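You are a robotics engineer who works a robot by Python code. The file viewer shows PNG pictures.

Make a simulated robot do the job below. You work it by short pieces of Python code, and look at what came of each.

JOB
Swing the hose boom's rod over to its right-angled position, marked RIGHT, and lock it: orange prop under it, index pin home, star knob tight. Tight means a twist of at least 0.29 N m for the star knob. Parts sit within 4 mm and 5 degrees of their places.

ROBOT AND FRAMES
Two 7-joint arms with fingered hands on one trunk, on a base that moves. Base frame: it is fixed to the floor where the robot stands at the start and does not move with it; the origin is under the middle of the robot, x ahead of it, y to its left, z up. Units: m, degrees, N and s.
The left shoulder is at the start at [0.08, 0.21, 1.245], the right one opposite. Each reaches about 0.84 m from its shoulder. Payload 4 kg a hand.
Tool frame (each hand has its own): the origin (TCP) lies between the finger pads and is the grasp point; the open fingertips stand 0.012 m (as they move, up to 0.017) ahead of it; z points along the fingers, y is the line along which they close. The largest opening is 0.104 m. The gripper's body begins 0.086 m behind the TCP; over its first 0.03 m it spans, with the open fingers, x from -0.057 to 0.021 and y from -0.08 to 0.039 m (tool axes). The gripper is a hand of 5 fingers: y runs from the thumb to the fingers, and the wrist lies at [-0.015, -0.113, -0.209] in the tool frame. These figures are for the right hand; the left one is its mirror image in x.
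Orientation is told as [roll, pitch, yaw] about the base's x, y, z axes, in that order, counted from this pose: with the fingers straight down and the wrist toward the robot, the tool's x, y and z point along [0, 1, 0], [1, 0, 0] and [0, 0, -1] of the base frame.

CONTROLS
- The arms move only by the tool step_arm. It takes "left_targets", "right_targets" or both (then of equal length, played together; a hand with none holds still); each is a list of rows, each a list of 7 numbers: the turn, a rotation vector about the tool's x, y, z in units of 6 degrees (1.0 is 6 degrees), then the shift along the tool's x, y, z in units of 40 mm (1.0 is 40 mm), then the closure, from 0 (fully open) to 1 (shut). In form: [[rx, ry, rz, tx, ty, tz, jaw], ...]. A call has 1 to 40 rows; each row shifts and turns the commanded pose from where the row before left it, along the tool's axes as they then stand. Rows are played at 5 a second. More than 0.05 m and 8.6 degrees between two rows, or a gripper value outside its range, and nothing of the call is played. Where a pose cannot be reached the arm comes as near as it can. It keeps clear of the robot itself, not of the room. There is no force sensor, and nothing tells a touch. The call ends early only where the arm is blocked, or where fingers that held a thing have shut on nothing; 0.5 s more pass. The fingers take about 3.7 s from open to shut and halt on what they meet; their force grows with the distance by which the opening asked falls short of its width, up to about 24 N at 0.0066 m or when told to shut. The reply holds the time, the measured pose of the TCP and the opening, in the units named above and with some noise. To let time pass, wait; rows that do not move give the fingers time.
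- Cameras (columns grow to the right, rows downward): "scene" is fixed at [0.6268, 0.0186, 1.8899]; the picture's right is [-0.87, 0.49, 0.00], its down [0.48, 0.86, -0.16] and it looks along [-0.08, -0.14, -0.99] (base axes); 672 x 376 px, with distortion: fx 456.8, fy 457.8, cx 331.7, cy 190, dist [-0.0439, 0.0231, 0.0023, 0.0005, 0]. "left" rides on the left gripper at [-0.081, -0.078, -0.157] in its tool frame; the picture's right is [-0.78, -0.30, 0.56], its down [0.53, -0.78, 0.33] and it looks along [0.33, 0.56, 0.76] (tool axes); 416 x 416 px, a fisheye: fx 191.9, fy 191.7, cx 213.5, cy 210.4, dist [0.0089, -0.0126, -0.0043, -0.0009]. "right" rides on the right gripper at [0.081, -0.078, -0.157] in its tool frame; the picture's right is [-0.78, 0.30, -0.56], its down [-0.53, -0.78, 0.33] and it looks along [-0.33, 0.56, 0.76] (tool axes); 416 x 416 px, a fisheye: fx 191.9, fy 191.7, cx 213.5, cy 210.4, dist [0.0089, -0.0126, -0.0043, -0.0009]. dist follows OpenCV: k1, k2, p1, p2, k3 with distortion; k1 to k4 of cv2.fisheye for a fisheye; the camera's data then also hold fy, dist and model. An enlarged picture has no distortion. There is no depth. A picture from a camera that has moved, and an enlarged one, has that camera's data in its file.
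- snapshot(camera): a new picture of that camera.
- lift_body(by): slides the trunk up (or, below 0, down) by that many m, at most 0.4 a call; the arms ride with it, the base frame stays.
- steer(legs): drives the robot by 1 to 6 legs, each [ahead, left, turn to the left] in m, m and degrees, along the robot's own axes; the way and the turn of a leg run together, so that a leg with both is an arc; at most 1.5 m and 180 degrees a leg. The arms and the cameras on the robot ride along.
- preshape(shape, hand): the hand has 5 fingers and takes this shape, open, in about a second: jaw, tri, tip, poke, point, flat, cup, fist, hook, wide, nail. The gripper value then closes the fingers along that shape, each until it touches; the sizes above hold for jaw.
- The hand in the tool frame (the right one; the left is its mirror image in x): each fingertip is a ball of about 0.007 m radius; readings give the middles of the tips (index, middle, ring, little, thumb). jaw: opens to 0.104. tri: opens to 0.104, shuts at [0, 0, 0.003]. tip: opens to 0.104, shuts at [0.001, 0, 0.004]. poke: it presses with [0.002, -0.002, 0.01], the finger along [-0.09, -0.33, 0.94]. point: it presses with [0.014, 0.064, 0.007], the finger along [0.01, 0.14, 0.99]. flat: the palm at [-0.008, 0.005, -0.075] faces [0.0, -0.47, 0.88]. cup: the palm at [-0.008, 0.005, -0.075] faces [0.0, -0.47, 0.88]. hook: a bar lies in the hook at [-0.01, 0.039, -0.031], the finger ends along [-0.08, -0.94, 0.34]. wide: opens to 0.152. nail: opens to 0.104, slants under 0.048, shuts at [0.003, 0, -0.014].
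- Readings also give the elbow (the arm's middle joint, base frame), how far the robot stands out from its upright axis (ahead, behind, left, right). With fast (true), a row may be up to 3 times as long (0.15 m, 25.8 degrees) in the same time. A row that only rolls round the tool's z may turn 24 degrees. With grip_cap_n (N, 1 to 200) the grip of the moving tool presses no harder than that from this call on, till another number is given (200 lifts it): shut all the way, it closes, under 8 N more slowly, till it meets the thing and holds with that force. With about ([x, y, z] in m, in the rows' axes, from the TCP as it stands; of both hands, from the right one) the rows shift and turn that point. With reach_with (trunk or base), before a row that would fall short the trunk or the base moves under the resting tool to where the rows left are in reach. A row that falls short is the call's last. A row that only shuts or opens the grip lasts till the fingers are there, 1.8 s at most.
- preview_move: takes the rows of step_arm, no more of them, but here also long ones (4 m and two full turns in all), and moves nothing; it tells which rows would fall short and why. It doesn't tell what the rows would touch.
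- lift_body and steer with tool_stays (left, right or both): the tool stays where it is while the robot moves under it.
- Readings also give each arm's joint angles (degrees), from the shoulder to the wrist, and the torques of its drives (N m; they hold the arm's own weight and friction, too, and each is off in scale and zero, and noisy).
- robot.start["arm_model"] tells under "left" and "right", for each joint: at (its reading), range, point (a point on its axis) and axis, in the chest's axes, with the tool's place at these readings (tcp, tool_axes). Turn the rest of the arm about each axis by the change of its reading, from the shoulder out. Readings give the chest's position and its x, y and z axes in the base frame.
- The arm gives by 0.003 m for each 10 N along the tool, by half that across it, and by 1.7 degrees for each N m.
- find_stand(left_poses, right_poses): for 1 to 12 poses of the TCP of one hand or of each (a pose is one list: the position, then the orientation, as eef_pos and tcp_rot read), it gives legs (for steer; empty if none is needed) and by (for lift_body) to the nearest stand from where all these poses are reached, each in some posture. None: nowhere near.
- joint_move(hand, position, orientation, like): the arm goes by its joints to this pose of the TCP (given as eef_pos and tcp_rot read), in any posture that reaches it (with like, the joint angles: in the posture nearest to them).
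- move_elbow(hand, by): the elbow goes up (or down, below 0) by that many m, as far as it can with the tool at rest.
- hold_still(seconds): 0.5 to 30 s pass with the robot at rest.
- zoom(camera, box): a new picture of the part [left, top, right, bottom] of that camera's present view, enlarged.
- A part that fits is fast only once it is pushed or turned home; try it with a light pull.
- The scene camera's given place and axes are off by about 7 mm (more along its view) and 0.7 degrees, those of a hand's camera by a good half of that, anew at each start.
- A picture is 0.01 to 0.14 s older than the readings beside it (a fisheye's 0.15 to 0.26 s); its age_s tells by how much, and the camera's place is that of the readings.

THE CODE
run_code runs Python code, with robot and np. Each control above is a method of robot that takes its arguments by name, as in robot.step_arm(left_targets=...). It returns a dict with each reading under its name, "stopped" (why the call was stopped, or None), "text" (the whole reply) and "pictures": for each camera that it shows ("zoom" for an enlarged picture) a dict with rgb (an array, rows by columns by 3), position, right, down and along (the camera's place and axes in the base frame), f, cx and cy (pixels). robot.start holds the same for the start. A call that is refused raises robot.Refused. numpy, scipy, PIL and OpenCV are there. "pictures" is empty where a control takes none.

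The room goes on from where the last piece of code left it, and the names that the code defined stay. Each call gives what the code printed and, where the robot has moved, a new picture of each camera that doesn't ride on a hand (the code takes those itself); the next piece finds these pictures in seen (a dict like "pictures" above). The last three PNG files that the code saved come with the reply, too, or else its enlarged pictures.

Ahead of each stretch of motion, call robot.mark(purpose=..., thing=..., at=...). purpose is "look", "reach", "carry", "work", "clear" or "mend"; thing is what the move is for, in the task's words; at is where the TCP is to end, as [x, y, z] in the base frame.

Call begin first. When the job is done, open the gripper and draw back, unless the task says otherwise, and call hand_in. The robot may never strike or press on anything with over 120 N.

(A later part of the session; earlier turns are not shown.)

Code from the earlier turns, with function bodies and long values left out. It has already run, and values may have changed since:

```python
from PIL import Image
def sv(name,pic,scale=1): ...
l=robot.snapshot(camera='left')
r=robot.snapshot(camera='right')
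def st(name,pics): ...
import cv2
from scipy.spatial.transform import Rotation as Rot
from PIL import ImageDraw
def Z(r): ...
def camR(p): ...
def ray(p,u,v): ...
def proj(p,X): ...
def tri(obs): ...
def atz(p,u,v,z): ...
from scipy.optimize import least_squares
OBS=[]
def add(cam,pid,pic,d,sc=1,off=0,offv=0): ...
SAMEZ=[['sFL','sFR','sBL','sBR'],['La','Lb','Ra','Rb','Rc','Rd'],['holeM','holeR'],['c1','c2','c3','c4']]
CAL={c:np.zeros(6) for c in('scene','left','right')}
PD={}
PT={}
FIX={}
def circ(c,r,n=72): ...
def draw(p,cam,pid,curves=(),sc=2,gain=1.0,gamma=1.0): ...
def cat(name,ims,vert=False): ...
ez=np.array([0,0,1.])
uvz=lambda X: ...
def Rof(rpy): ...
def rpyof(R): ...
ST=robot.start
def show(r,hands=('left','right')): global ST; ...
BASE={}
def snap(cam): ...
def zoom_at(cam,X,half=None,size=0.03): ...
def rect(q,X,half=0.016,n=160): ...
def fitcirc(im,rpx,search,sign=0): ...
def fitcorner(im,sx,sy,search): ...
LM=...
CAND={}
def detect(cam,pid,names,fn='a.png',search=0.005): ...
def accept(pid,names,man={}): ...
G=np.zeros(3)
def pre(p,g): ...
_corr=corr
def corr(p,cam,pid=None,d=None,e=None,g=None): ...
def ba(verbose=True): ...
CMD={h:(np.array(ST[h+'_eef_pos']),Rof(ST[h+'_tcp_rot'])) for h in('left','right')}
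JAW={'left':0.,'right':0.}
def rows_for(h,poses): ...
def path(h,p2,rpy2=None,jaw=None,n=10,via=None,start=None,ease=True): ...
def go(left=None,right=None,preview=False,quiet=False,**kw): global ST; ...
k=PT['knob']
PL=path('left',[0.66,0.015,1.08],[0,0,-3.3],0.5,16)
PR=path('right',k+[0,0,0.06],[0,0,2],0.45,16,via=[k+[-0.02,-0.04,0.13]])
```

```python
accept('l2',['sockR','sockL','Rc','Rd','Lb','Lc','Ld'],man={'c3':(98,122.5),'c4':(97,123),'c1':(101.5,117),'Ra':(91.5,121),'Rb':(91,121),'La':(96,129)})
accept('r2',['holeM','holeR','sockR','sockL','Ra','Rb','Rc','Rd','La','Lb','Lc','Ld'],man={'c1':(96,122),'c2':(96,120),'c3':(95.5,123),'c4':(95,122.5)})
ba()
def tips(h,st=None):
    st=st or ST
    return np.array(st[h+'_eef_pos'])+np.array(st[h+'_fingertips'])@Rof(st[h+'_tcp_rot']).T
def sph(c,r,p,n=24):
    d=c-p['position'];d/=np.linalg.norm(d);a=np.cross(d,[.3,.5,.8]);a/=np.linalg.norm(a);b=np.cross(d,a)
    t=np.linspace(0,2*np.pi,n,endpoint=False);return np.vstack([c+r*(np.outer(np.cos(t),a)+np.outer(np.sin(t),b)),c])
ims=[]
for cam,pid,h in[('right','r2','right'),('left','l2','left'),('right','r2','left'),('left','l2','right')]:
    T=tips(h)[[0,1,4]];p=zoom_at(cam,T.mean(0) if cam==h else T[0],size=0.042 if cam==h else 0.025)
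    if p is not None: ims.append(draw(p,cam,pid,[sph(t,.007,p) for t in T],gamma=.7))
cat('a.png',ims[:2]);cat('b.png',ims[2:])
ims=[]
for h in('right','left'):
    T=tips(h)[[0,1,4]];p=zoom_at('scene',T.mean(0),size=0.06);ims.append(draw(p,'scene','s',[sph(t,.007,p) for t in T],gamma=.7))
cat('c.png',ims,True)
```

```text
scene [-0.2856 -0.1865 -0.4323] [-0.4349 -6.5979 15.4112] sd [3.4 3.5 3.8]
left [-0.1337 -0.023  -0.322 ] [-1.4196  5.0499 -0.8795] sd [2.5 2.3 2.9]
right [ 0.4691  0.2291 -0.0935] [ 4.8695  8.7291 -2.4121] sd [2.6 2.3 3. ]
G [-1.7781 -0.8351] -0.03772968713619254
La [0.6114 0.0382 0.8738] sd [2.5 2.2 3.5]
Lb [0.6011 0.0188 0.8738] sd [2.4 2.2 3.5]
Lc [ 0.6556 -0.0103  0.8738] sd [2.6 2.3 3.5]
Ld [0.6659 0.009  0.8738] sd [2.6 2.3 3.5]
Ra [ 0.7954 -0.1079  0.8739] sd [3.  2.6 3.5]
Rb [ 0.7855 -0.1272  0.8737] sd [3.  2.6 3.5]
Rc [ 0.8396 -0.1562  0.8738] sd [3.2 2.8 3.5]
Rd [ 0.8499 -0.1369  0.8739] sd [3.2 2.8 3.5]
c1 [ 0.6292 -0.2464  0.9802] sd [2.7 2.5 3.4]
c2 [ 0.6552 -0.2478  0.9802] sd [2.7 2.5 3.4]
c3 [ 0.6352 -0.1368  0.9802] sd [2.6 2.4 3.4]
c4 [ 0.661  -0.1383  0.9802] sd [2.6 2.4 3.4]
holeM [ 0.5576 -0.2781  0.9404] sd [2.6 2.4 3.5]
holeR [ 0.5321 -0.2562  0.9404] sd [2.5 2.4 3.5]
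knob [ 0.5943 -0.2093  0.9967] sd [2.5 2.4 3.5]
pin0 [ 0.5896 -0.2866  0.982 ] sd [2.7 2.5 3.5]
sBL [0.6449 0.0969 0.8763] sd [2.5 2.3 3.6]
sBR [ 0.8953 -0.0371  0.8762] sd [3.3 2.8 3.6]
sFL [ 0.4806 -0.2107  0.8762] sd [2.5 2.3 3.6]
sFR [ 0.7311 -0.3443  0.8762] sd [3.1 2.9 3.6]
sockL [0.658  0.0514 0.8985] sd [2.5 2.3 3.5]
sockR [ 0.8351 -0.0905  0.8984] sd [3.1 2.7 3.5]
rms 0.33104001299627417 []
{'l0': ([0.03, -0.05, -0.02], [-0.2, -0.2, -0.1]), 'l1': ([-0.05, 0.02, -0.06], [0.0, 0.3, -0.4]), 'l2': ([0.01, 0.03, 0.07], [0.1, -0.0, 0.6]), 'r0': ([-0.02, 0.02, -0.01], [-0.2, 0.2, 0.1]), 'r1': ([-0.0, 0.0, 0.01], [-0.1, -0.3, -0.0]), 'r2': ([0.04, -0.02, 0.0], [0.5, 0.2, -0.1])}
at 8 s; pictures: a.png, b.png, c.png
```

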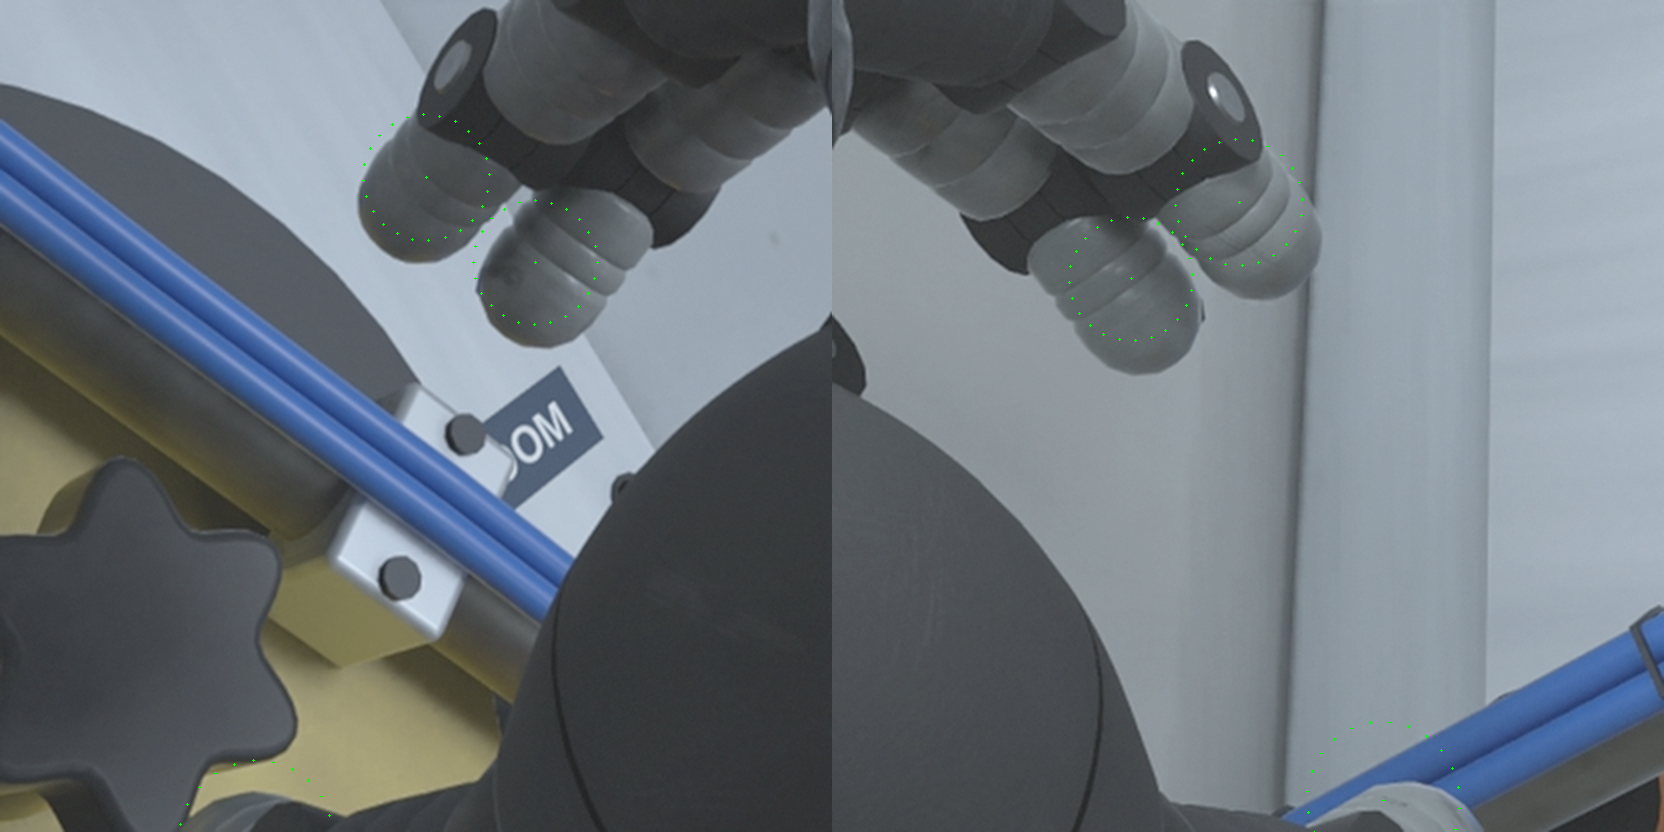

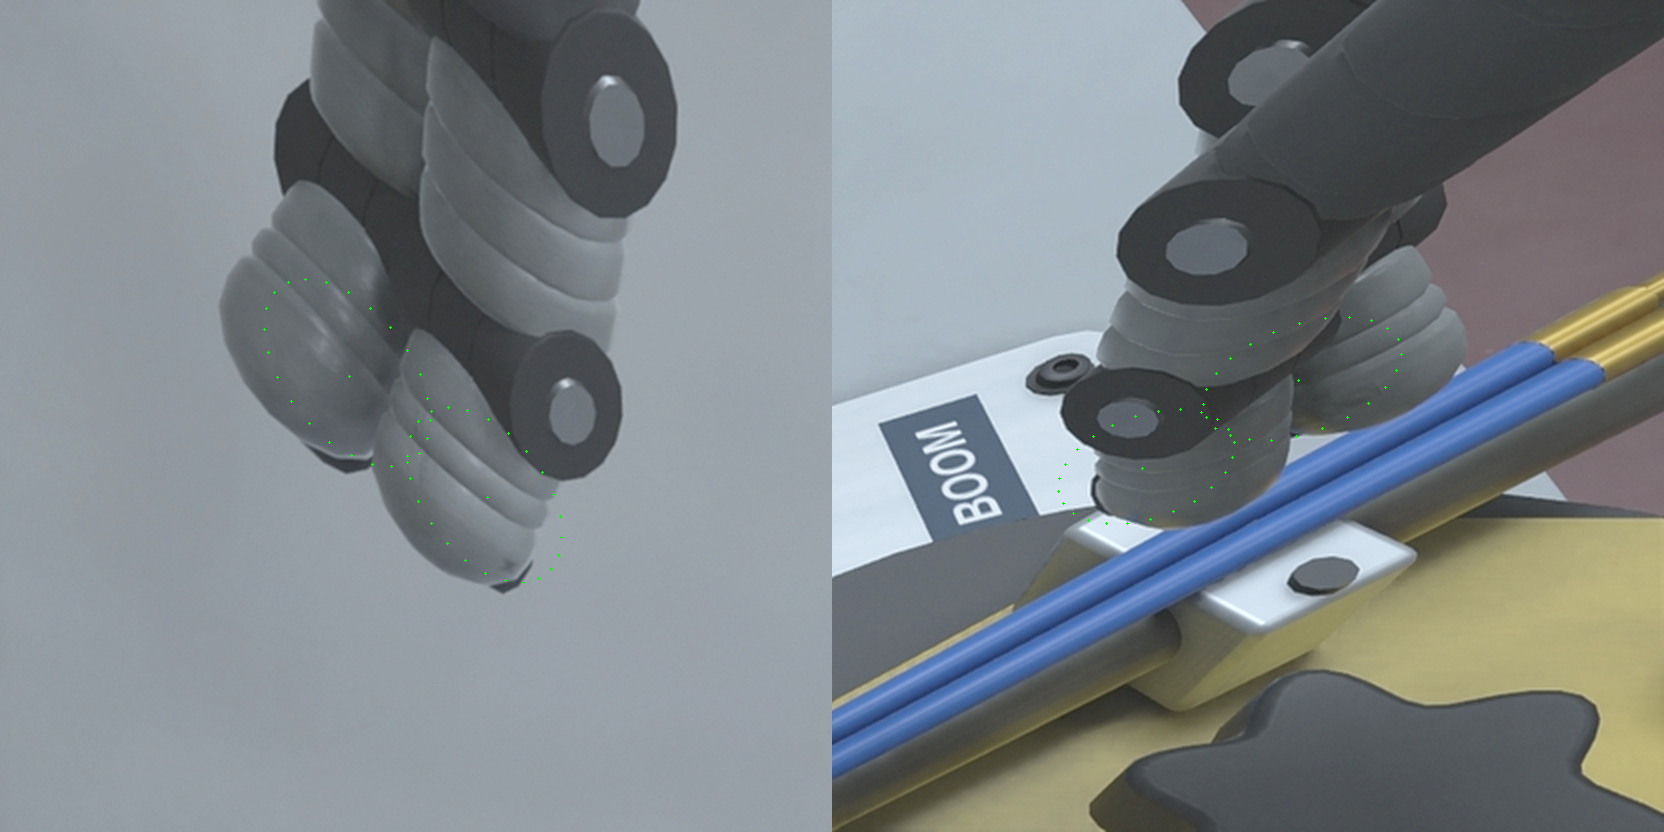

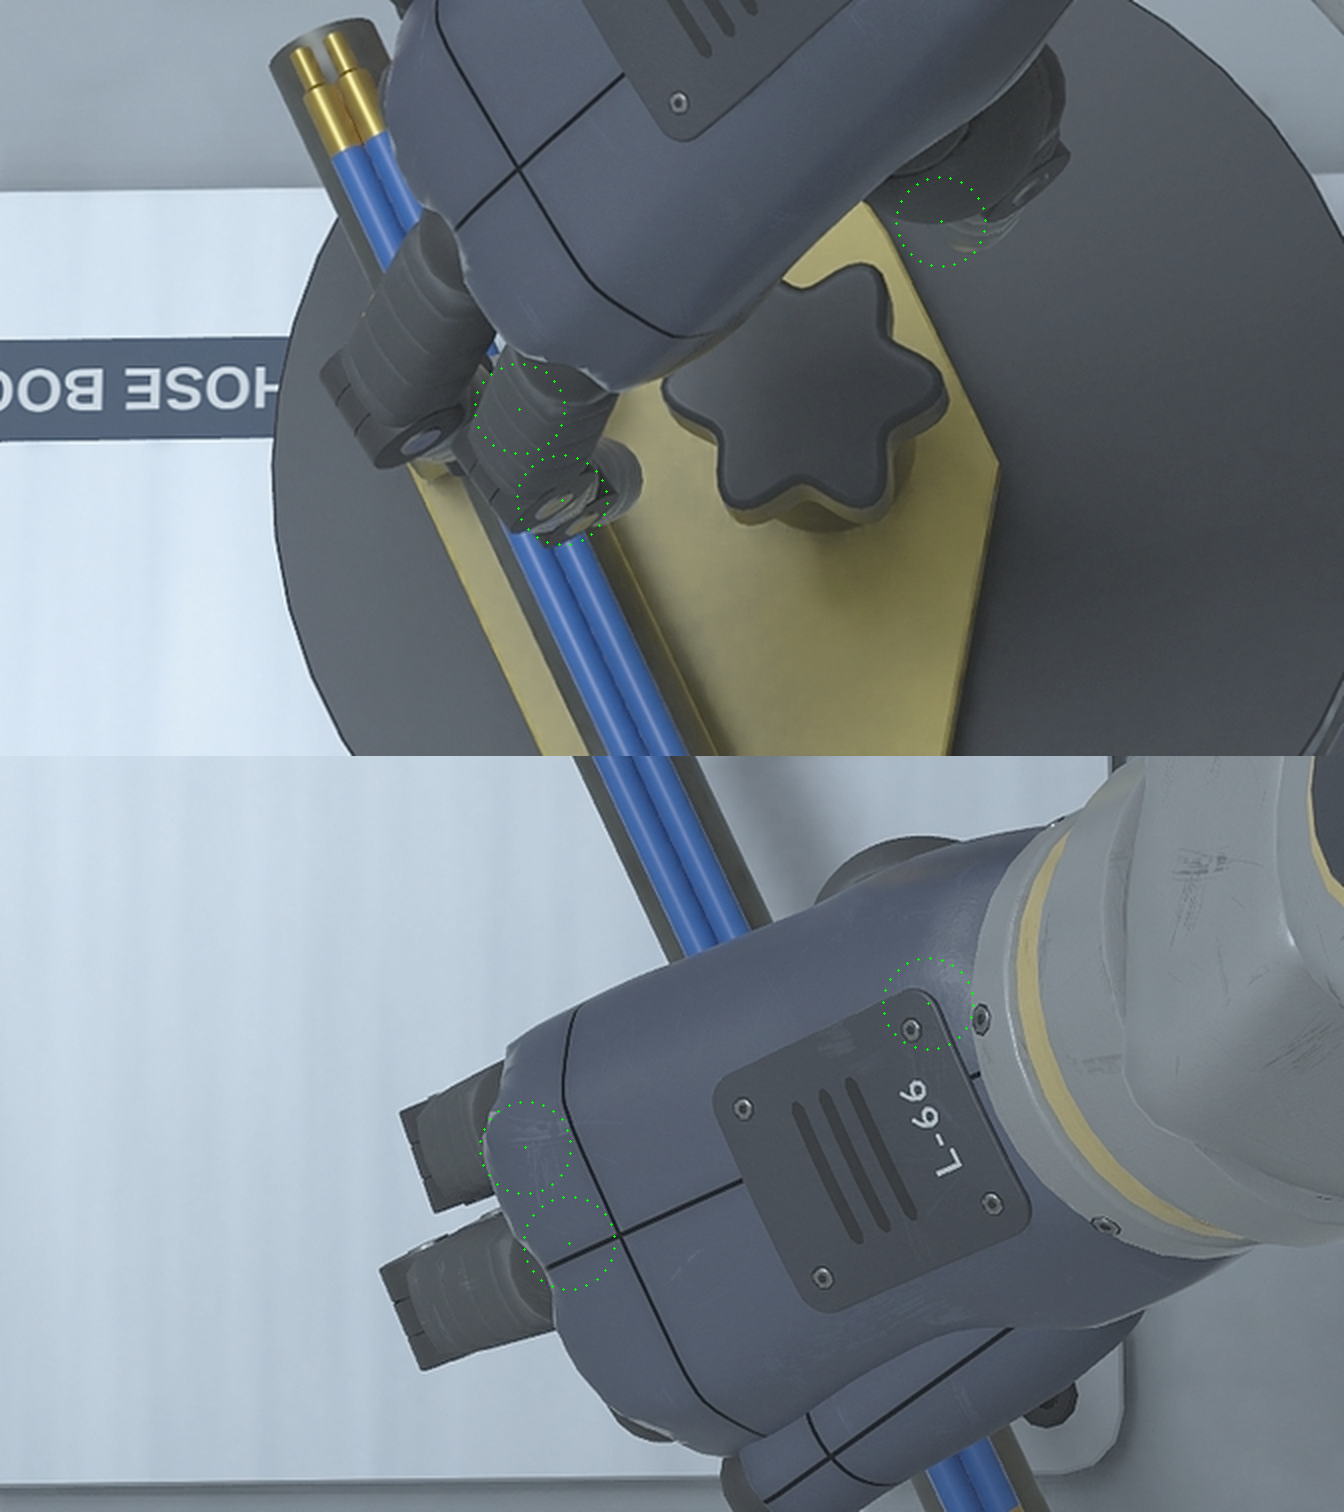

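```python
ims=[];PP={}
for cam,pid,h in[('right','r2','right'),('left','l2','left'),('right','r2','left'),('left','l2','right')]:
    T=tips(h)[[0,1,4]];PP[cam,h]=zoom_at(cam,T.mean(0) if cam==h else T[0],size=0.042 if cam==h else 0.025)
T=tips('right')[[0,1,4]];PP['scene']=zoom_at('scene',T.mean(0),size=0.06)
for h in('left','right'):
    for n,t in zip('imt',tips(h)[[0,1,4]]): FIX[h[0]+n+'2']=(t,0.0009)
add('right','r2',PP['right','right'],dict(ri2=(424,198),rm2=(543,283)),2)
add('left','l2',PP['left','left'],dict(li2=(1258,236),lm2=(1137,311)),2,832)
add('right','r2',PP['right','left'],dict(li2=(455,495),lm2=(305,362)),2)
add('left','l2',PP['left','right'],dict(ri2=(1183,468),rm2=(1350,375)),2,832)
add('scene','s',PP['scene'],dict(rt2=(965,207)),2)
ba()
for cam,pid,h in[('right','r2','right'),('left','l2','left')]:
    T=tips(h)[[0,1,4]];p=zoom_at(cam,(T[0]+T[2])/2,size=0.05)
    ims.append(draw(p,cam,pid,[sph(t,.007,p) for t in T],gamma=.7));PP[cam]=p
cat('a.png',ims)
```

```text
scene [-0.3434 -0.1929 -0.444 ] [-3.9851 -4.45   14.1858] sd [2.9 2.6 1.8]
left [-0.1525 -0.0666 -0.3049] [-2.3779  2.9272  2.1784] sd [0.8 0.7 0.9]
right [ 0.4995  0.1933 -0.077 ] [5.2008 6.249  0.8958] sd [0.8 0.7 0.7]
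G [-2.1491 -1.2227] -0.03588985588458867
La [0.6158 0.0391 0.8711] sd [0.6 0.6 0.8]
Lb [0.6054 0.0197 0.8711] sd [0.6 0.6 0.8]
Lc [ 0.6602 -0.0096  0.8711] sd [0.6 0.6 0.9]
Ld [0.6705 0.0098 0.8711] sd [0.7 0.6 0.9]
Ra [ 0.8004 -0.1075  0.8712] sd [0.9 0.6 0.8]
Rb [ 0.7905 -0.1269  0.871 ] sd [0.9 0.6 0.8]
Rc [ 0.8448 -0.1559  0.8712] sd [1.1 0.7 0.8]
Rd [ 0.8552 -0.1366  0.8712] sd [1.1 0.7 0.8]
c1 [ 0.6337 -0.2466  0.9777] sd [0.6 0.5 0.6]
c2 [ 0.6597 -0.248   0.9778] sd [0.6 0.6 0.6]
c3 [ 0.6397 -0.1366  0.9778] sd [0.5 0.5 0.6]
c4 [ 0.6656 -0.1381  0.9778] sd [0.6 0.5 0.6]
holeM [ 0.5618 -0.2785  0.9377] sd [0.6 0.6 0.7]
holeR [ 0.5362 -0.2564  0.9377] sd [0.6 0.6 0.7]
knob [ 0.5986 -0.2094  0.9943] sd [0.6 0.6 1. ]
li2 [0.691  0.0073 1.0749] sd [0.6 0.6 0.6]
lm2 [0.6927 0.0246 1.0741] sd [0.6 0.6 0.6]
pin0 [ 0.594  -0.2869  0.9795] sd [0.7 0.7 1.1]
ri2 [ 0.6382 -0.1986  1.0485] sd [0.5 0.5 0.6]
rm2 [ 0.6374 -0.2151  1.0496] sd [0.5 0.5 0.6]
rt2 [ 0.5642 -0.2088  1.0502] sd [0.6 0.6 0.9]
sBL [0.6494 0.0979 0.8737] sd [0.8 0.7 1. ]
sBR [ 0.9007 -0.0364  0.8735] sd [1.2 0.8 1. ]
sFL [ 0.4846 -0.2107  0.8736] sd [0.7 0.7 1. ]
sFR [ 0.7359 -0.3447  0.8736] sd [1.1 1.  1. ]
sockL [0.6626 0.0524 0.8959] sd [0.7 0.7 0.9]
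sockR [ 0.8403 -0.09    0.8959] sd [1.  0.6 0.9]
rms 0.35952770871004974 []
{'l0': ([0.03, -0.05, -0.03], [-0.2, -0.1, -0.2]), 'l1': ([-0.08, 0.01, -0.05], [0.0, 0.6, -0.5]), 'l2': ([0.04, 0.03, 0.07], [0.2, -0.3, 1.0]), 'r0': ([-0.01, 0.03, -0.01], [-0.1, 0.2, 0.1]), 'r1': ([-0.01, -0.02, -0.0], [-0.3, -0.3, -0.2]), 'r2': ([0.04, -0.01, 0.01], [0.5, 0.2, 0.1])}
at 8 s; pictures: a.png
```

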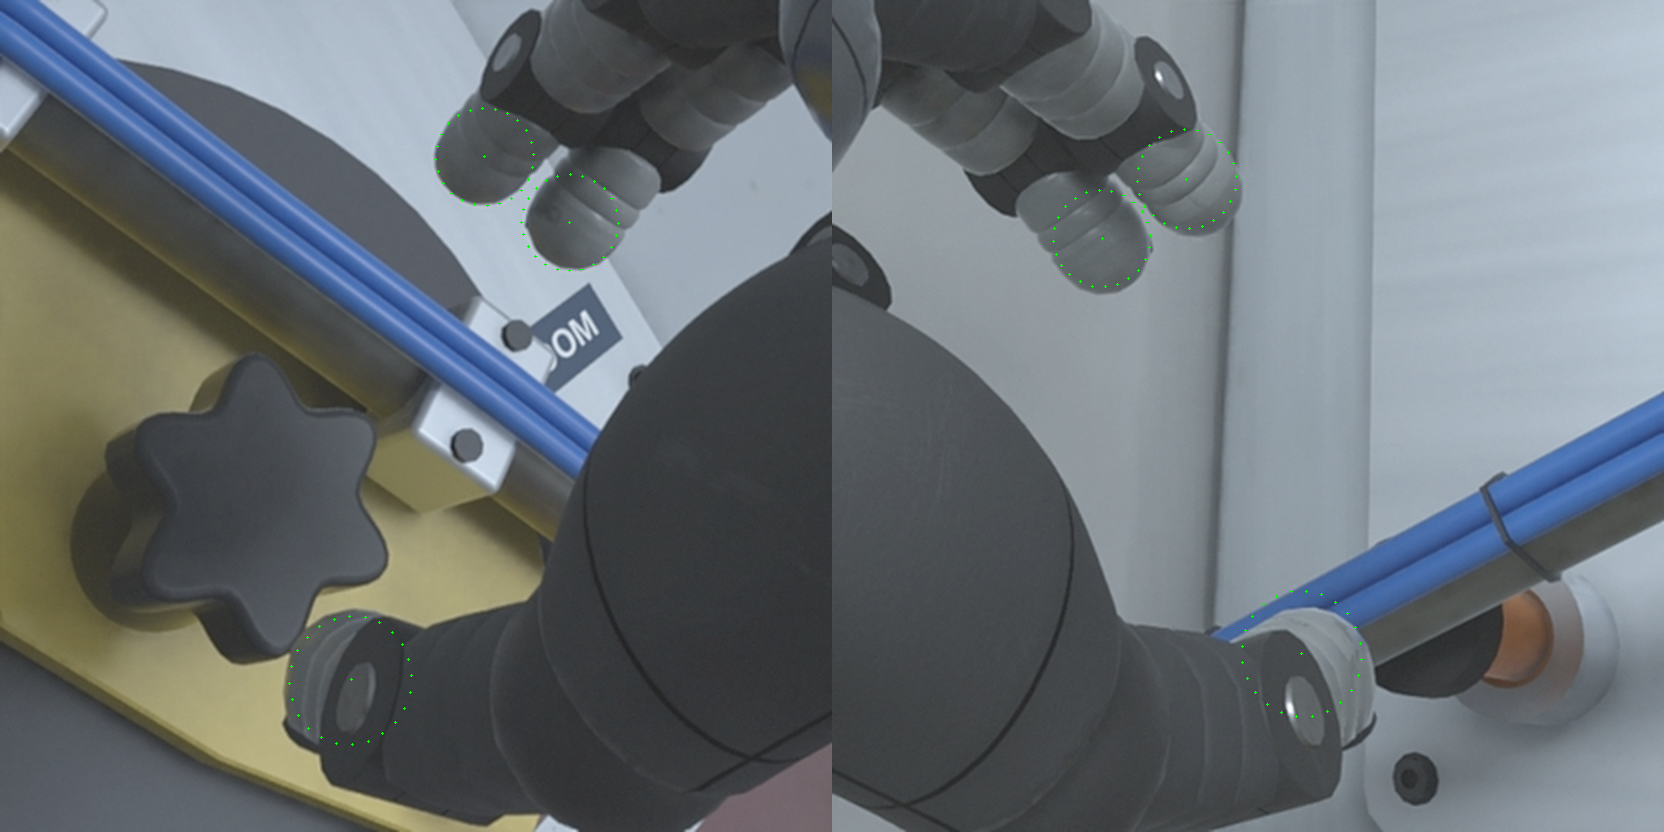

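```python
for h in('left','right'): CMD[h]=(np.array(ST[h+'_eef_pos']),CMD[h][1])
CMD['right']=(CMD['right'][0],Rof([-0.1,0,2]));CMD['left']=(CMD['left'][0],Rof([-0.4,0.1,-3.3]))
k=PT['knob'].copy()
AM=robot.start['arm_model']
def fk(h,q):
    m=AM[h];R=np.eye(3);t=np.zeros(3);ax=[];pt=[]
    for i in range(7):
        a=R@np.array(m['axis'][i]);p=R@np.array(m['point'][i])+t;ax.append(a);pt.append(p)
        Ri=Rot.from_rotvec(a/np.linalg.norm(a)*np.radians(q[i]-m['at'][i])).as_matrix()
        R=Ri@R;t=Ri@(t-p)+p
    return R@np.array(m['tcp'])+t,R@np.array(m['tool_axes']).T,np.array(ax),np.array(pt)
LOG=[]
def log(h,tag=''):
    p,R,ax,pt=fk(h,ST[h+'_joint angles'])
    LOG.append((tag,h,ST,CMD[h]))
    print(tag,'cmd yaw %.1f'%rpyof(CMD[h][1])[2],'err',((np.array(ST[h+'_eef_pos'])-CMD[h][0])*1000).round(1),(np.array(ST[h+'_tcp_rot'])-rpyof(CMD[h][1])).round(1),'w',ST[h+'_width'],'tau',ST[h+'_joint torques'],'axz',ax[:,2].round(2))
    print('     tips',(np.array(ST[h+'_fingertips'])[[0,1,4]]*1000).round(1).tolist())
kg=k-0.003*ez
go(right=path('right',kg,[0,0,2],0.52,7,via=[k+0.03*ez]),quiet=True);log('right','down')
snap('right');T=tips('right')[[0,1,4]];p=zoom_at('right',k,size=0.05)
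a=draw(p,'right',None,[sph(t,.007,p) for t in T]+[circ(k-.001*ez,.024,36)],gamma=.7)
snap('left');p=zoom_at('left',k,size=0.03)
cat('a.png',[a,draw(p,'left',None,[circ(k-.001*ez,.024,36)],gamma=.7)])
```

```text
down cmd yaw 2.0 err [-1.3  3.1  0.7] [-0.1  0.   0. ] w 0.0507 tau [-0.41, 14.4, 5.54, 3.27, -0.59, 0.45, -0.02] axz [-1.    0.   -0.32  0.91  0.18  0.44 -0.8 ]
     tips [[7.9, 31.1, 4.1], [-9.0, 32.2, 3.7], [-0.4, -33.4, 3.0]]
at 10 s; pictures: scene, a.png
```

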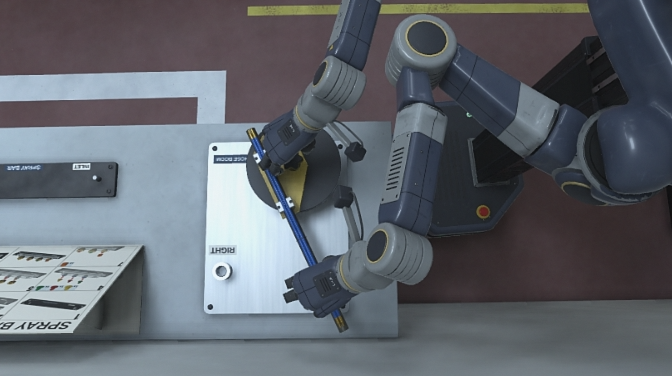

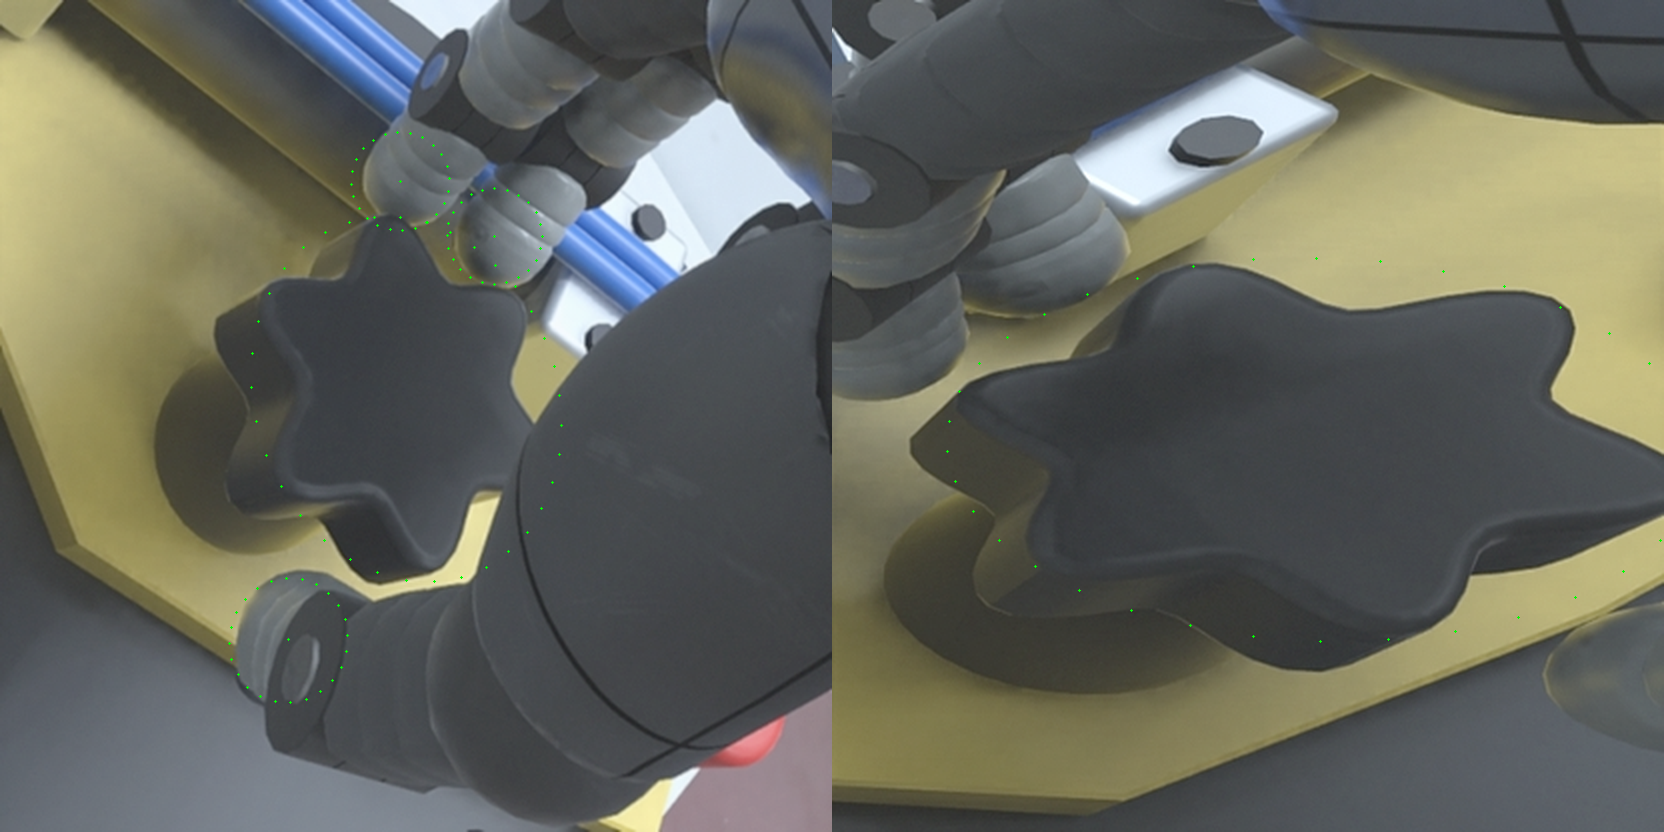

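```python
PAIR={'left':[],'right':[]}
PAIR['left']+=[(l['pictures']['left'],robot.start['left_eef_pos'],robot.start['left_tcp_rot']),(CAND['l1','c1'][1],[0.4198,-0.1438,1.2303],[0.4,0.2,-24.0]),(CAND['l1','c1'][1],[0.4194,-0.1411,1.2298],[0.3,0.1,-24.0]),(CAND['l2','c1'][1],[0.6606,0.0169,1.0784],[-0.5,0.2,-3.3]),(BASE['left'],ST['left_eef_pos'],ST['left_tcp_rot'])]
PAIR['right']+=[(r['pictures']['right'],robot.start['right_eef_pos'],robot.start['right_tcp_rot']),(CAND['r1','c1'][1],[0.3865,-0.5595,1.1585],[0.2,0.2,-24.1]),(CAND['r1','c1'][1],[0.3857,-0.5588,1.158],[0.1,0.1,-24.1]),(CAND['r2','c1'][1],[0.6015,-0.2077,1.0534],[-0.1,0,2]),(BASE['right'],ST['right_eef_pos'],ST['right_tcp_rot'])]
for h in PAIR:
    for p,x,a in PAIR[h]:
        R=Rof(a);print(h,R.T@(p['position']-np.array(x)),np.degrees(Rot.from_matrix(R.T@camR(p)).as_rotvec()).round(2),p['position'],x)
print(ST['chest position'],ST['chest axes'],ST['robot x, y, heading'])
pv=robot.preview_move(left_targets=[[0,0,0,0,0,0,.5]],right_targets=[[0,0,0,0,0,0,.52]]);print(pv['text']);print(tips('right'),tips('left'))
```

```text
left [-0.0823 -0.0768 -0.1559] [ -38.58  -38.45 -143.59] [0.2727 0.012  1.3852] [0.3492, 0.0946, 1.2293]
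left [-0.0814 -0.0768 -0.1563] [ -38.39  -38.45 -143.58] [ 0.3166 -0.1882  1.3863] [0.4198, -0.1438, 1.2303]
left [-0.084  -0.075  -0.1568] [ -38.47  -38.29 -143.55] [ 0.3166 -0.1882  1.3863] [0.4194, -0.1411, 1.2298]
left [-0.0825 -0.079  -0.1574] [ -38.67  -38.5  -143.63] [ 0.5776 -0.0596  1.2368] [0.6606, 0.0169, 1.0784]
left [-0.0826 -0.0789 -0.1574] [ -38.66  -38.49 -143.66] [ 0.5778 -0.0596  1.2368] [0.6607, 0.017, 1.0784]
right [ 0.0824 -0.0763 -0.1573] [-38.66  38.65 143.66] [ 0.4108 -0.2175  1.316 ] [0.487, -0.2995, 1.1584]
right [ 0.0813 -0.0802 -0.1569] [-38.56  38.62 143.64] [ 0.3468 -0.4533  1.316 ] [0.3865, -0.5595, 1.1585]
right [ 0.0807 -0.0789 -0.1577] [-38.41  38.52 143.71] [ 0.3468 -0.4533  1.316 ] [0.3857, -0.5588, 1.158]
right [ 0.0831 -0.0788 -0.1574] [-38.72  38.52 143.64] [ 0.5198 -0.1271  1.2107] [0.6015, -0.2077, 1.0534]
right [ 0.0807 -0.0775 -0.1574] [-38.68  38.29 143.63] [ 0.517  -0.1281  1.1493] [0.5973, -0.2063, 0.992]
[0.0661, -0.0871, 1.2438] [[0.9132, -0.4074, -0.0031], [0.4074, 0.9133, -0.0003], [0.003, -0.001, 1.0]] [0.0631, -0.0852, -24.0]
every row is in reach
left fingertips at the last pose, as now bent (base frame): [[0.692, 0.007, 1.075], [0.693, 0.024, 1.075], [0.654, 0.043, 1.134], [0.654, 0.055, 1.14], [0.625, 0.019, 1.076]]
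right fingertips at the last pose, as now bent (base frame): [[0.63, -0.2, 0.989], [0.631, -0.217, 0.989], [0.592, -0.234, 1.048], [0.592, -0.246, 1.054], [0.565, -0.21, 0.99]]
[[ 0.6281 -0.1973  0.9879]
 [ 0.6298 -0.2142  0.9883]
 [ 0.5913 -0.2308  1.0465]
 [ 0.5909 -0.2439  1.0525]
 [ 0.5639 -0.2079  0.989 ]] [[0.6927 0.0078 1.075 ]
 [0.6936 0.0239 1.0743]
 [0.6555 0.0428 1.1327]
 [0.6549 0.055  1.1393]
 [0.6273 0.0187 1.0757]]
at 10 s; pictures: scene
```

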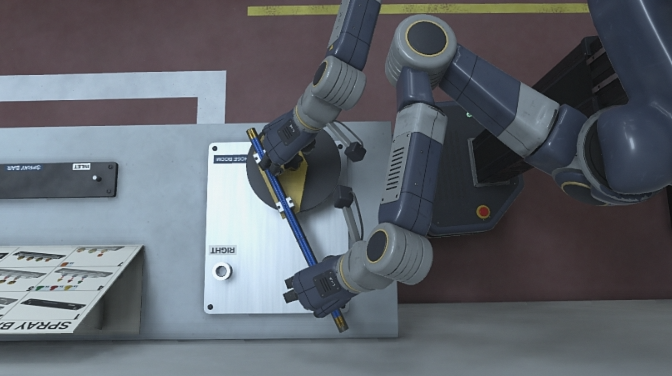

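```python
OFF={'right':np.array([0.0814,-0.0777,-0.157]),'left':np.array([-0.0814,-0.0777,-0.157])}
RC={'right':Rot.from_rotvec(np.radians([-38.56,38.48,143.62])).as_matrix(),'left':Rot.from_rotvec(np.radians([-38.56,-38.48,-143.62])).as_matrix()}
def pose_from(h,p):
    R=Rot.from_matrix(camR(p)@RC[h].T).as_matrix();return np.array(p['position'])-R@OFF[h],R
def meas(h): return pose_from(h,snap(h))
def tipsm(h,w):
    s=1 if h=='right' else -1
    return np.array([[s*0.0079,w/2+.0068,.0037],[-s*0.0086,w/2+.007,.0039],[-s*0.0001,-w/2-.0079,.0028]])
for h,pid,w in(('left','l2',.0522),('right','r2',.0572)):
    p,R=pose_from(h,CAND[pid,'c1'][1])
    for n,t in zip('imt',p+tipsm(h,w)@R.T): FIX[h[0]+n+'2']=(t,0.0006)
add('right','r2',PP['right'],dict(rt2=(346,676)),2);add('left','l2',PP['left'],dict(lt2=(1313,671)),2,832)
detect('right','r3',list(LM),'b.png')
def star(c,a0,n=120):
    a=np.linspace(0,2*np.pi,n,endpoint=False);r=0.0205+0.0038*np.cos(6*(a-np.radians(a0)));return np.array(c)+np.c_[r*np.cos(a),r*np.sin(a),0*a]
p=zoom_at('right',k,size=0.04);q=corr(p,'right');im,back=rect(q,k-.001*ez,0.03,600);CAND['r3','knob']=('right',p,q,back,300,300)
I=Image.fromarray((255*(im/255.)**.7).astype(np.uint8));d=ImageDraw.Draw(I);d.ellipse([299.5-240,299.5-240,299.5+240,299.5+240],outline=(0,255,0));I.save('a.png')
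```

```text
r3 c1 [-1.2  3.3] r 2.76 | r3 c2 [-1.9  3. ] r 3.08 | r3 c3 [-1.4  1.2] r 3.24 | r3 c4 [-1.9  1.2] r 3.2 | r3 holeM [0.5 1.6] r 6.56 | r3 holeR [0.5 1.4] r 6.6 | r3 sockR [-2.5  0.5] r 18.76 | r3 sockL [-0.7 -0.2] r 18.83 | r3 Ra [-1.7  0.8] r 0.48 | r3 Rb [-1.9  1.1] r 0.48 | r3 Rc [-2.1  1.1] r 0.48 | r3 Rd [-2.3  1. ] r 0.48 | r3 La [-0.3 -0.1] r 0.48 | r3 Lb [-0.3  0. ] r 0.48 | r3 Lc [-0.7  0.1] r 0.48 | r3 Ld [-0.6  0. ] r 0.48 |
at 10 s; pictures: b.png, a.png
```

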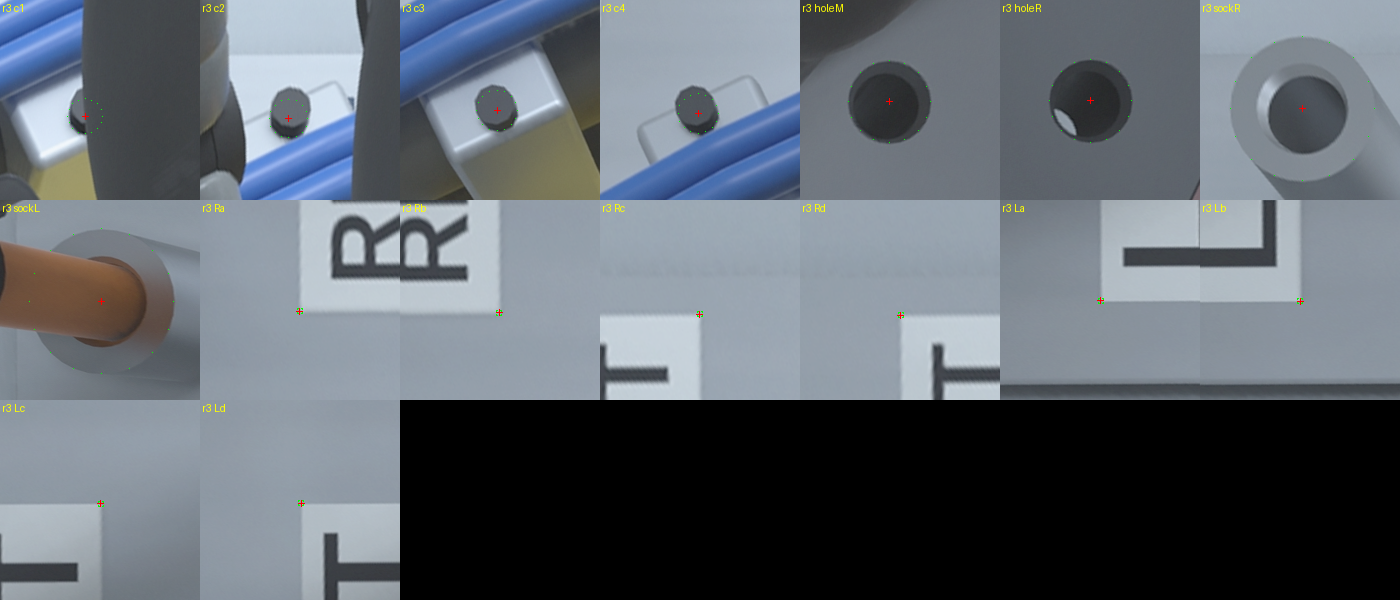

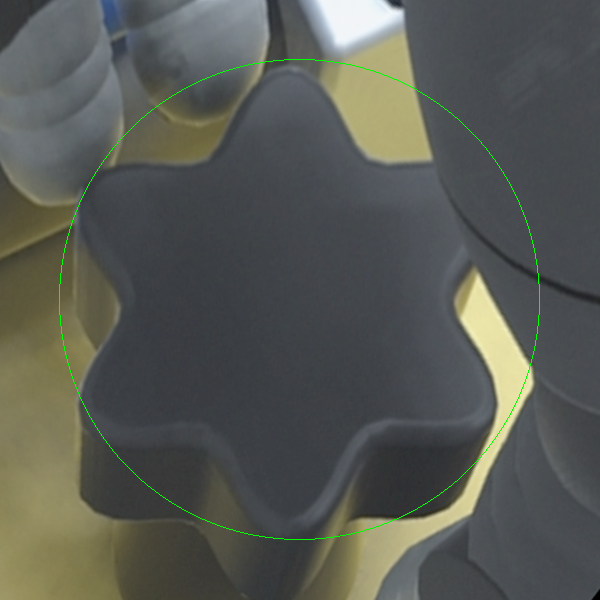

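```python
accept('r3',['holeM','holeR','sockR','sockL','Ra','Rb','Rc','Rd','La','Lb','Lc','Ld'],man={'c2':(92,107),'c3':(95,105),'c4':(95.5,106)})
cam,p,q,back,_,_=CAND['r3','knob'];u,v=proj(q,back(287,303)+.001*ez)[0];OBS.append(('right','r3',p,'knob',u,v))
TIP={}
for h,pid,w in(('left','l2',.0522),('right','r2',.0572)):
    for n,t in zip('imt',tipsm(h,w)): TIP[h[0]+n+'2']=(h,pid,CAND[pid,'c1'][1],t)
FIX={}
def ba(verbose=True):
    names=sorted({o[3] for o in OBS}); pids=sorted({o[1] for o in OBS if o[0]!='scene'})
    names=[n for n in names if len({o[1] for o in OBS if o[3]==n})>1 or n in TIP]
    for n in names:
        if n not in PT:
            if n in TIP: h,pid,pic,t=TIP[n];p,R=pose_from(h,pic);PT[n]=p+R@t
            else: PT[n]=tri([(o[2],o[4],o[5]) for o in OBS if o[3]==n])[0]
    cams=['scene','left','right']
    x0=np.concatenate([CAL[c] for c in cams]+[PD.get(p,np.zeros(6)) for p in pids]+[PT[n] for n in names]+[G])
    def unp(x):
        return ({c:x[6*i:6*i+6] for i,c in enumerate(cams)},{p:x[18+6*i:24+6*i] for i,p in enumerate(pids)},{n:x[18+6*len(pids)+3*i:21+6*len(pids)+3*i] for i,n in enumerate(names)})
    ob=[o for o in OBS if o[3] in names]
    groups={}
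    for o in ob: groups.setdefault(id(o[2]),[]).append(o)
    ob=[o for g in groups.values() for o in g]
    def f(x):
        C,D,P=unp(x); r=[]
        for g in groups.values():
            cam,pid,pic=g[0][:3]
            q=corr(pic,cam,pid,d=C[cam],e=D.get(pid,np.zeros(6)),g=x[-3:])
            r+=list((proj(q,np.array([P[o[3]] for o in g]))-np.array([o[4:6] for o in g])).ravel()/0.8)
        r+=list(C['scene'][:3]/np.radians(0.6))+list(C['scene'][3:]/[.006,.006,.01])
        for c in('left','right'): r+=list(C[c][:3]/np.radians(0.35))+list(C[c][3:]/[.0035,.0035,.005])
        for p in pids: r+=list(D[p][:3]/np.radians(0.2))+list(D[p][3:]/.001)
        r+=list(x[-3:]/[.003,.003,np.radians(.3)])
        for s in SAMEZ:
            s=[n for n in s if n in P]
            if len(s)>1:
                zz=np.array([P[n][2] for n in s]); r+=list((zz-zz.mean())/.0002)
        for n,(h,pid,pic,t) in TIP.items():
            if n in P:
                p,R=pose_from(h,_corr(pic,h,None,np.zeros(6),D[pid])); r+=list((P[n]-p-R@t)/.0007)
        return np.array(r)
    s=least_squares(f,x0,x_scale=0.001,loss='soft_l1',f_scale=2,max_nfev=15)
    C,D,P=unp(s.x); CAL.update(C);PD.update(D);PT.update(P);G[:]=s.x[-3:]
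    cov=np.linalg.inv(s.jac.T@s.jac); sd=unp(np.sqrt(np.diag(cov)))
    if verbose:
        for c in cams: print(c,np.degrees(C[c][:3]),C[c][3:]*1000,'sd',(sd[0][c][3:]*1000).round(1))
        print('G',G[:2]*1000,np.degrees(G[2]))
        for n in names:
            if n[0] not in 'LR' and n not in TIP: print(n,P[n],'sd',(sd[2][n]*1000).round(1))
        rr=s.fun[:2*len(ob)].reshape(-1,2)*0.8
        print('rms',np.sqrt((rr**2).mean()),[(o[1],o[3],e.round(1)) for o,e in zip(ob,rr) if np.abs(e).max()>1.6])
        print({p:(np.degrees(D[p][:3]).round(2).tolist(),(D[p][3:]*1000).round(1).tolist()) for p in pids})
ba()
def vpose(h,pid):
    pic=[o[2] for o in OBS if o[1]==pid][0];return pose_from(h,_corr(pic,h,None,np.zeros(6),PD[pid]))
for h,pid in(('right','r2'),('right','r3'),('left','l2')):
    p,R=vpose(h,pid);print(pid,p,rpyof(R))
print(meas('right')[0],PT['knob'])
```

```text
scene [-0.2271 -0.1326 -0.2759] [-4.7733 -3.3635 15.5542] sd [2.9 2.6 2.2]
left [-0.0359  0.0382 -0.1617] [-2.3193  2.0604  2.824 ] sd [0.7 0.6 0.8]
right [0.3851 0.2205 0.009 ] [ 5.1066  6.0079 -0.2206] sd [0.6 0.6 0.6]
G [-1.6584 -0.8936] -0.006520664065423988
c1 [ 0.6332 -0.2465  0.9784] sd [0.8 0.8 0.8]
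c2 [ 0.6591 -0.248   0.9785] sd [0.8 0.8 0.8]
c3 [ 0.6394 -0.1368  0.9785] sd [0.8 0.7 0.8]
c4 [ 0.6653 -0.1383  0.9785] sd [0.8 0.8 0.8]
holeM [ 0.5615 -0.2781  0.9385] sd [0.8 0.8 0.9]
holeR [ 0.5359 -0.2561  0.9386] sd [0.8 0.8 0.9]
knob [ 0.5983 -0.2093  0.9954] sd [0.8 0.8 0.9]
pin0 [ 0.5935 -0.2866  0.9802] sd [0.8 0.9 1.2]
sBL [0.6496 0.0972 0.8744] sd [1.1 1.1 1.3]
sBR [ 0.9    -0.0375  0.8742] sd [1.6 1.2 1.3]
sFL [ 0.4844 -0.2105  0.8743] sd [0.9 0.9 1.3]
sFR [ 0.735  -0.3448  0.8743] sd [1.3 1.2 1.3]
sockL [0.6628 0.0518 0.8965] sd [1.  1.1 1.1]
sockR [ 0.8396 -0.0908  0.8965] sd [1.4 1.  1.1]
rms 0.35800887863624625 []
{'l0': ([-0.03, -0.09, -0.03], [-0.4, -0.0, -0.7]), 'l1': ([-0.14, -0.04, -0.13], [-0.6, 1.8, -0.9]), 'l2': ([-0.04, 0.01, 0.07], [0.1, 0.1, 0.4]), 'r0': ([-0.04, 0.1, -0.02], [-0.4, 0.3, 0.6]), 'r1': ([-0.06, -0.0, -0.05], [-0.7, -0.7, -0.2]), 'r2': ([0.05, -0.03, 0.01], [0.8, 0.1, 1.2]), 'r3': ([0.13, 0.09, 0.1], [1.2, 1.0, -0.2])}
r2 [ 0.6014 -0.2073  1.0535] [-0.141  -0.0932  1.9481]
r3 [ 0.5971 -0.2087  0.9932] [-0.1838 -0.0682  1.9131]
l2 [0.6593 0.0163 1.0785] [-0.3948  0.221  -3.2848]
[ 0.5971 -0.2074  0.9924] [ 0.5983 -0.2093  0.9954]
at 10 s; pictures: none, as the robot has not moved
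```

```python
k=PT['knob'].copy()
CMD['right']=(np.array([0.5971,-0.2087,0.9930]),Rof([-0.1,0,2]))
kg=k+[0.0008,0,-0.003]
go(right=path('right',kg,[0,0,2],0.62,3)+[(kg,Rof([0,0,2]),1.0)],quiet=True);log('right','grip')
def view_knob(fn='a.png'):
    p_,R_=meas('right');print('cam pose',p_,rpyof(R_).round(2),'cmd',CMD['right'][0],rpyof(CMD['right'][1]).round(2))
    p=zoom_at('right',k,size=0.05)
    a=draw(p,'right',None,[],gamma=.7)
    p=zoom_at('scene',k,size=0.07)
    cat(fn,[a,draw(p,'scene','s',[],sc=1.3,gamma=.7)])
view_knob()
```

```text
grip cmd yaw 2.0 err [ 0.2  0.1 -1. ] [-0.1  0.   0. ] w 0.0346 tau [-0.68, 14.62, 4.8, 2.55, -0.39, 0.18, -0.07] axz [-1.    0.   -0.32  0.91  0.18  0.44 -0.8 ]
     tips [[9.7, 26.5, 3.4], [-8.4, 27.4, 3.7], [-0.1, -23.0, 2.6]]
cam pose [ 0.6007 -0.2087  0.9937] [-0.21  0.    1.89] cmd [ 0.5991 -0.2093  0.9924] [0. 0. 2.]
at 12 s; pictures: scene, a.png
```

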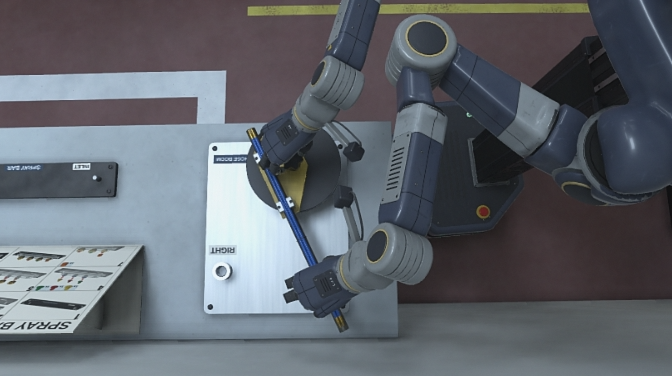

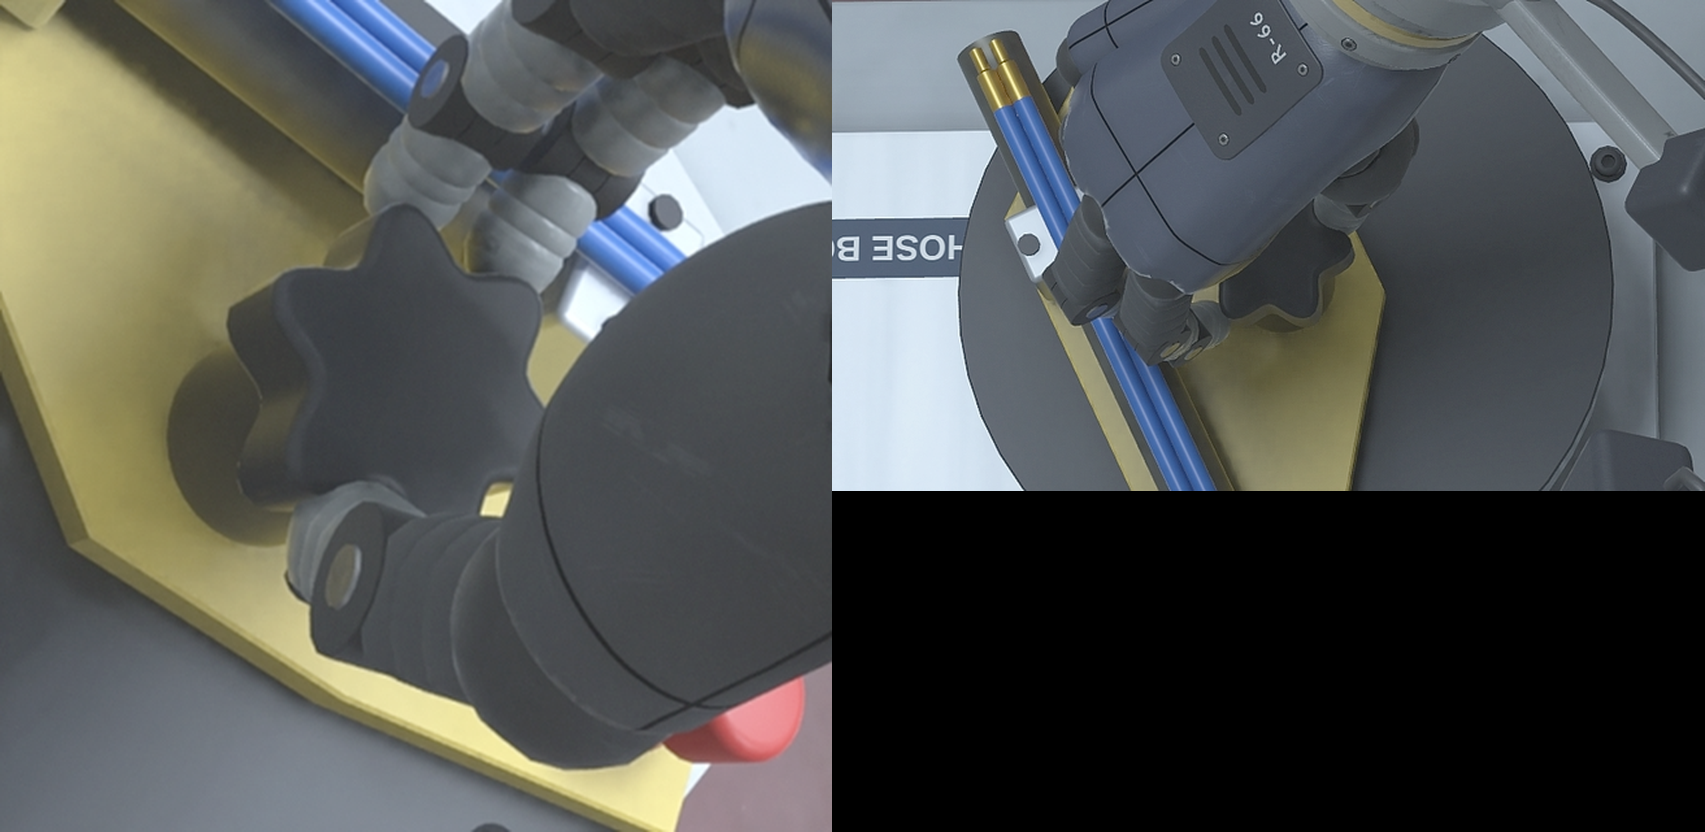

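```python
def arc(h,c,deg,n,dz=0,ease=False,jaw=None,start=None):
    p,R,j=(*CMD[h],JAW[h]) if start is None else start;out=[]
    for i in range(1,n+1):
        s=i/n
        if ease:s=s*s*(3-2*s)
        Q=Rot.from_euler('z',deg*s,degrees=True).as_matrix()
        out.append((c+Q@(p-c)+ez*dz*s,Q@R,j if jaw is None else jaw))
    return out
def knob_rect(tag=''):
    p_,R_=meas('right');yaw=rpyof(R_)[2];print('cam pose',p_,rpyof(R_).round(2))
    p=zoom_at('right',k,size=0.045);q=corr(p,'right');n=560;half=0.035
    g=(np.arange(n)-(n-1)/2)*2*half/n;a,b=np.meshgrid(g,g)
    f=np.array([np.cos(np.radians(yaw)),np.sin(np.radians(yaw)),0]);lf=np.cross(ez,f)
    P=k-.001*ez-a.reshape(-1,1)*lf-b.reshape(-1,1)*f
    m=proj(q,P).reshape(n,n,2).astype(np.float32);im=cv2.remap(np.asarray(q['rgb']).astype(np.uint8),m[...,0],m[...,1],cv2.INTER_CUBIC)
    I=Image.fromarray((255*(im/255.)**.7).astype(np.uint8));d=ImageDraw.Draw(I);c=(n-1)/2;s=n/2/half
    for t in np.radians(np.arange(0,360,60)): d.line([c+.022*s*np.cos(t),c+.022*s*np.sin(t),c+.027*s*np.cos(t),c+.027*s*np.sin(t)],fill=(0,255,0))
    d.line([c-4,c,c+4,c],fill=(255,0,0));d.line([c,c-4,c,c+4],fill=(255,0,0));d.text((3,3),tag+' yaw %.1f'%yaw,fill=(255,0,0))
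    return I
KR=[knob_rect('grip')]
robot.mark(purpose='work',thing='star knob',at=[float(x) for x in kg])
go(right=arc('right',k,12,3),quiet=True);log('right','+12');KR.append(knob_rect('+12'))
cat('a.png',KR)
```

```text
cam pose [ 0.6007 -0.2087  0.9937] [-0.21  0.    1.89]
+12 cmd yaw 14.0 err [ 0.6  0.  -0.8] [ 0.3 -0.2 -0.3] w 0.0342 tau [-1.47, 15.41, 5.84, 3.01, -0.34, 0.84, -0.09] axz [-1.    0.   -0.33  0.9   0.19  0.31 -0.79]
     tips [[9.2, 24.9, 4.3], [-8.7, 25.4, 4.4], [1.3, -22.2, 3.0]]
cam pose [ 0.6011 -0.2088  0.9922] [ 0.09 -0.19 13.64]
at 13 s; pictures: scene, a.png
```

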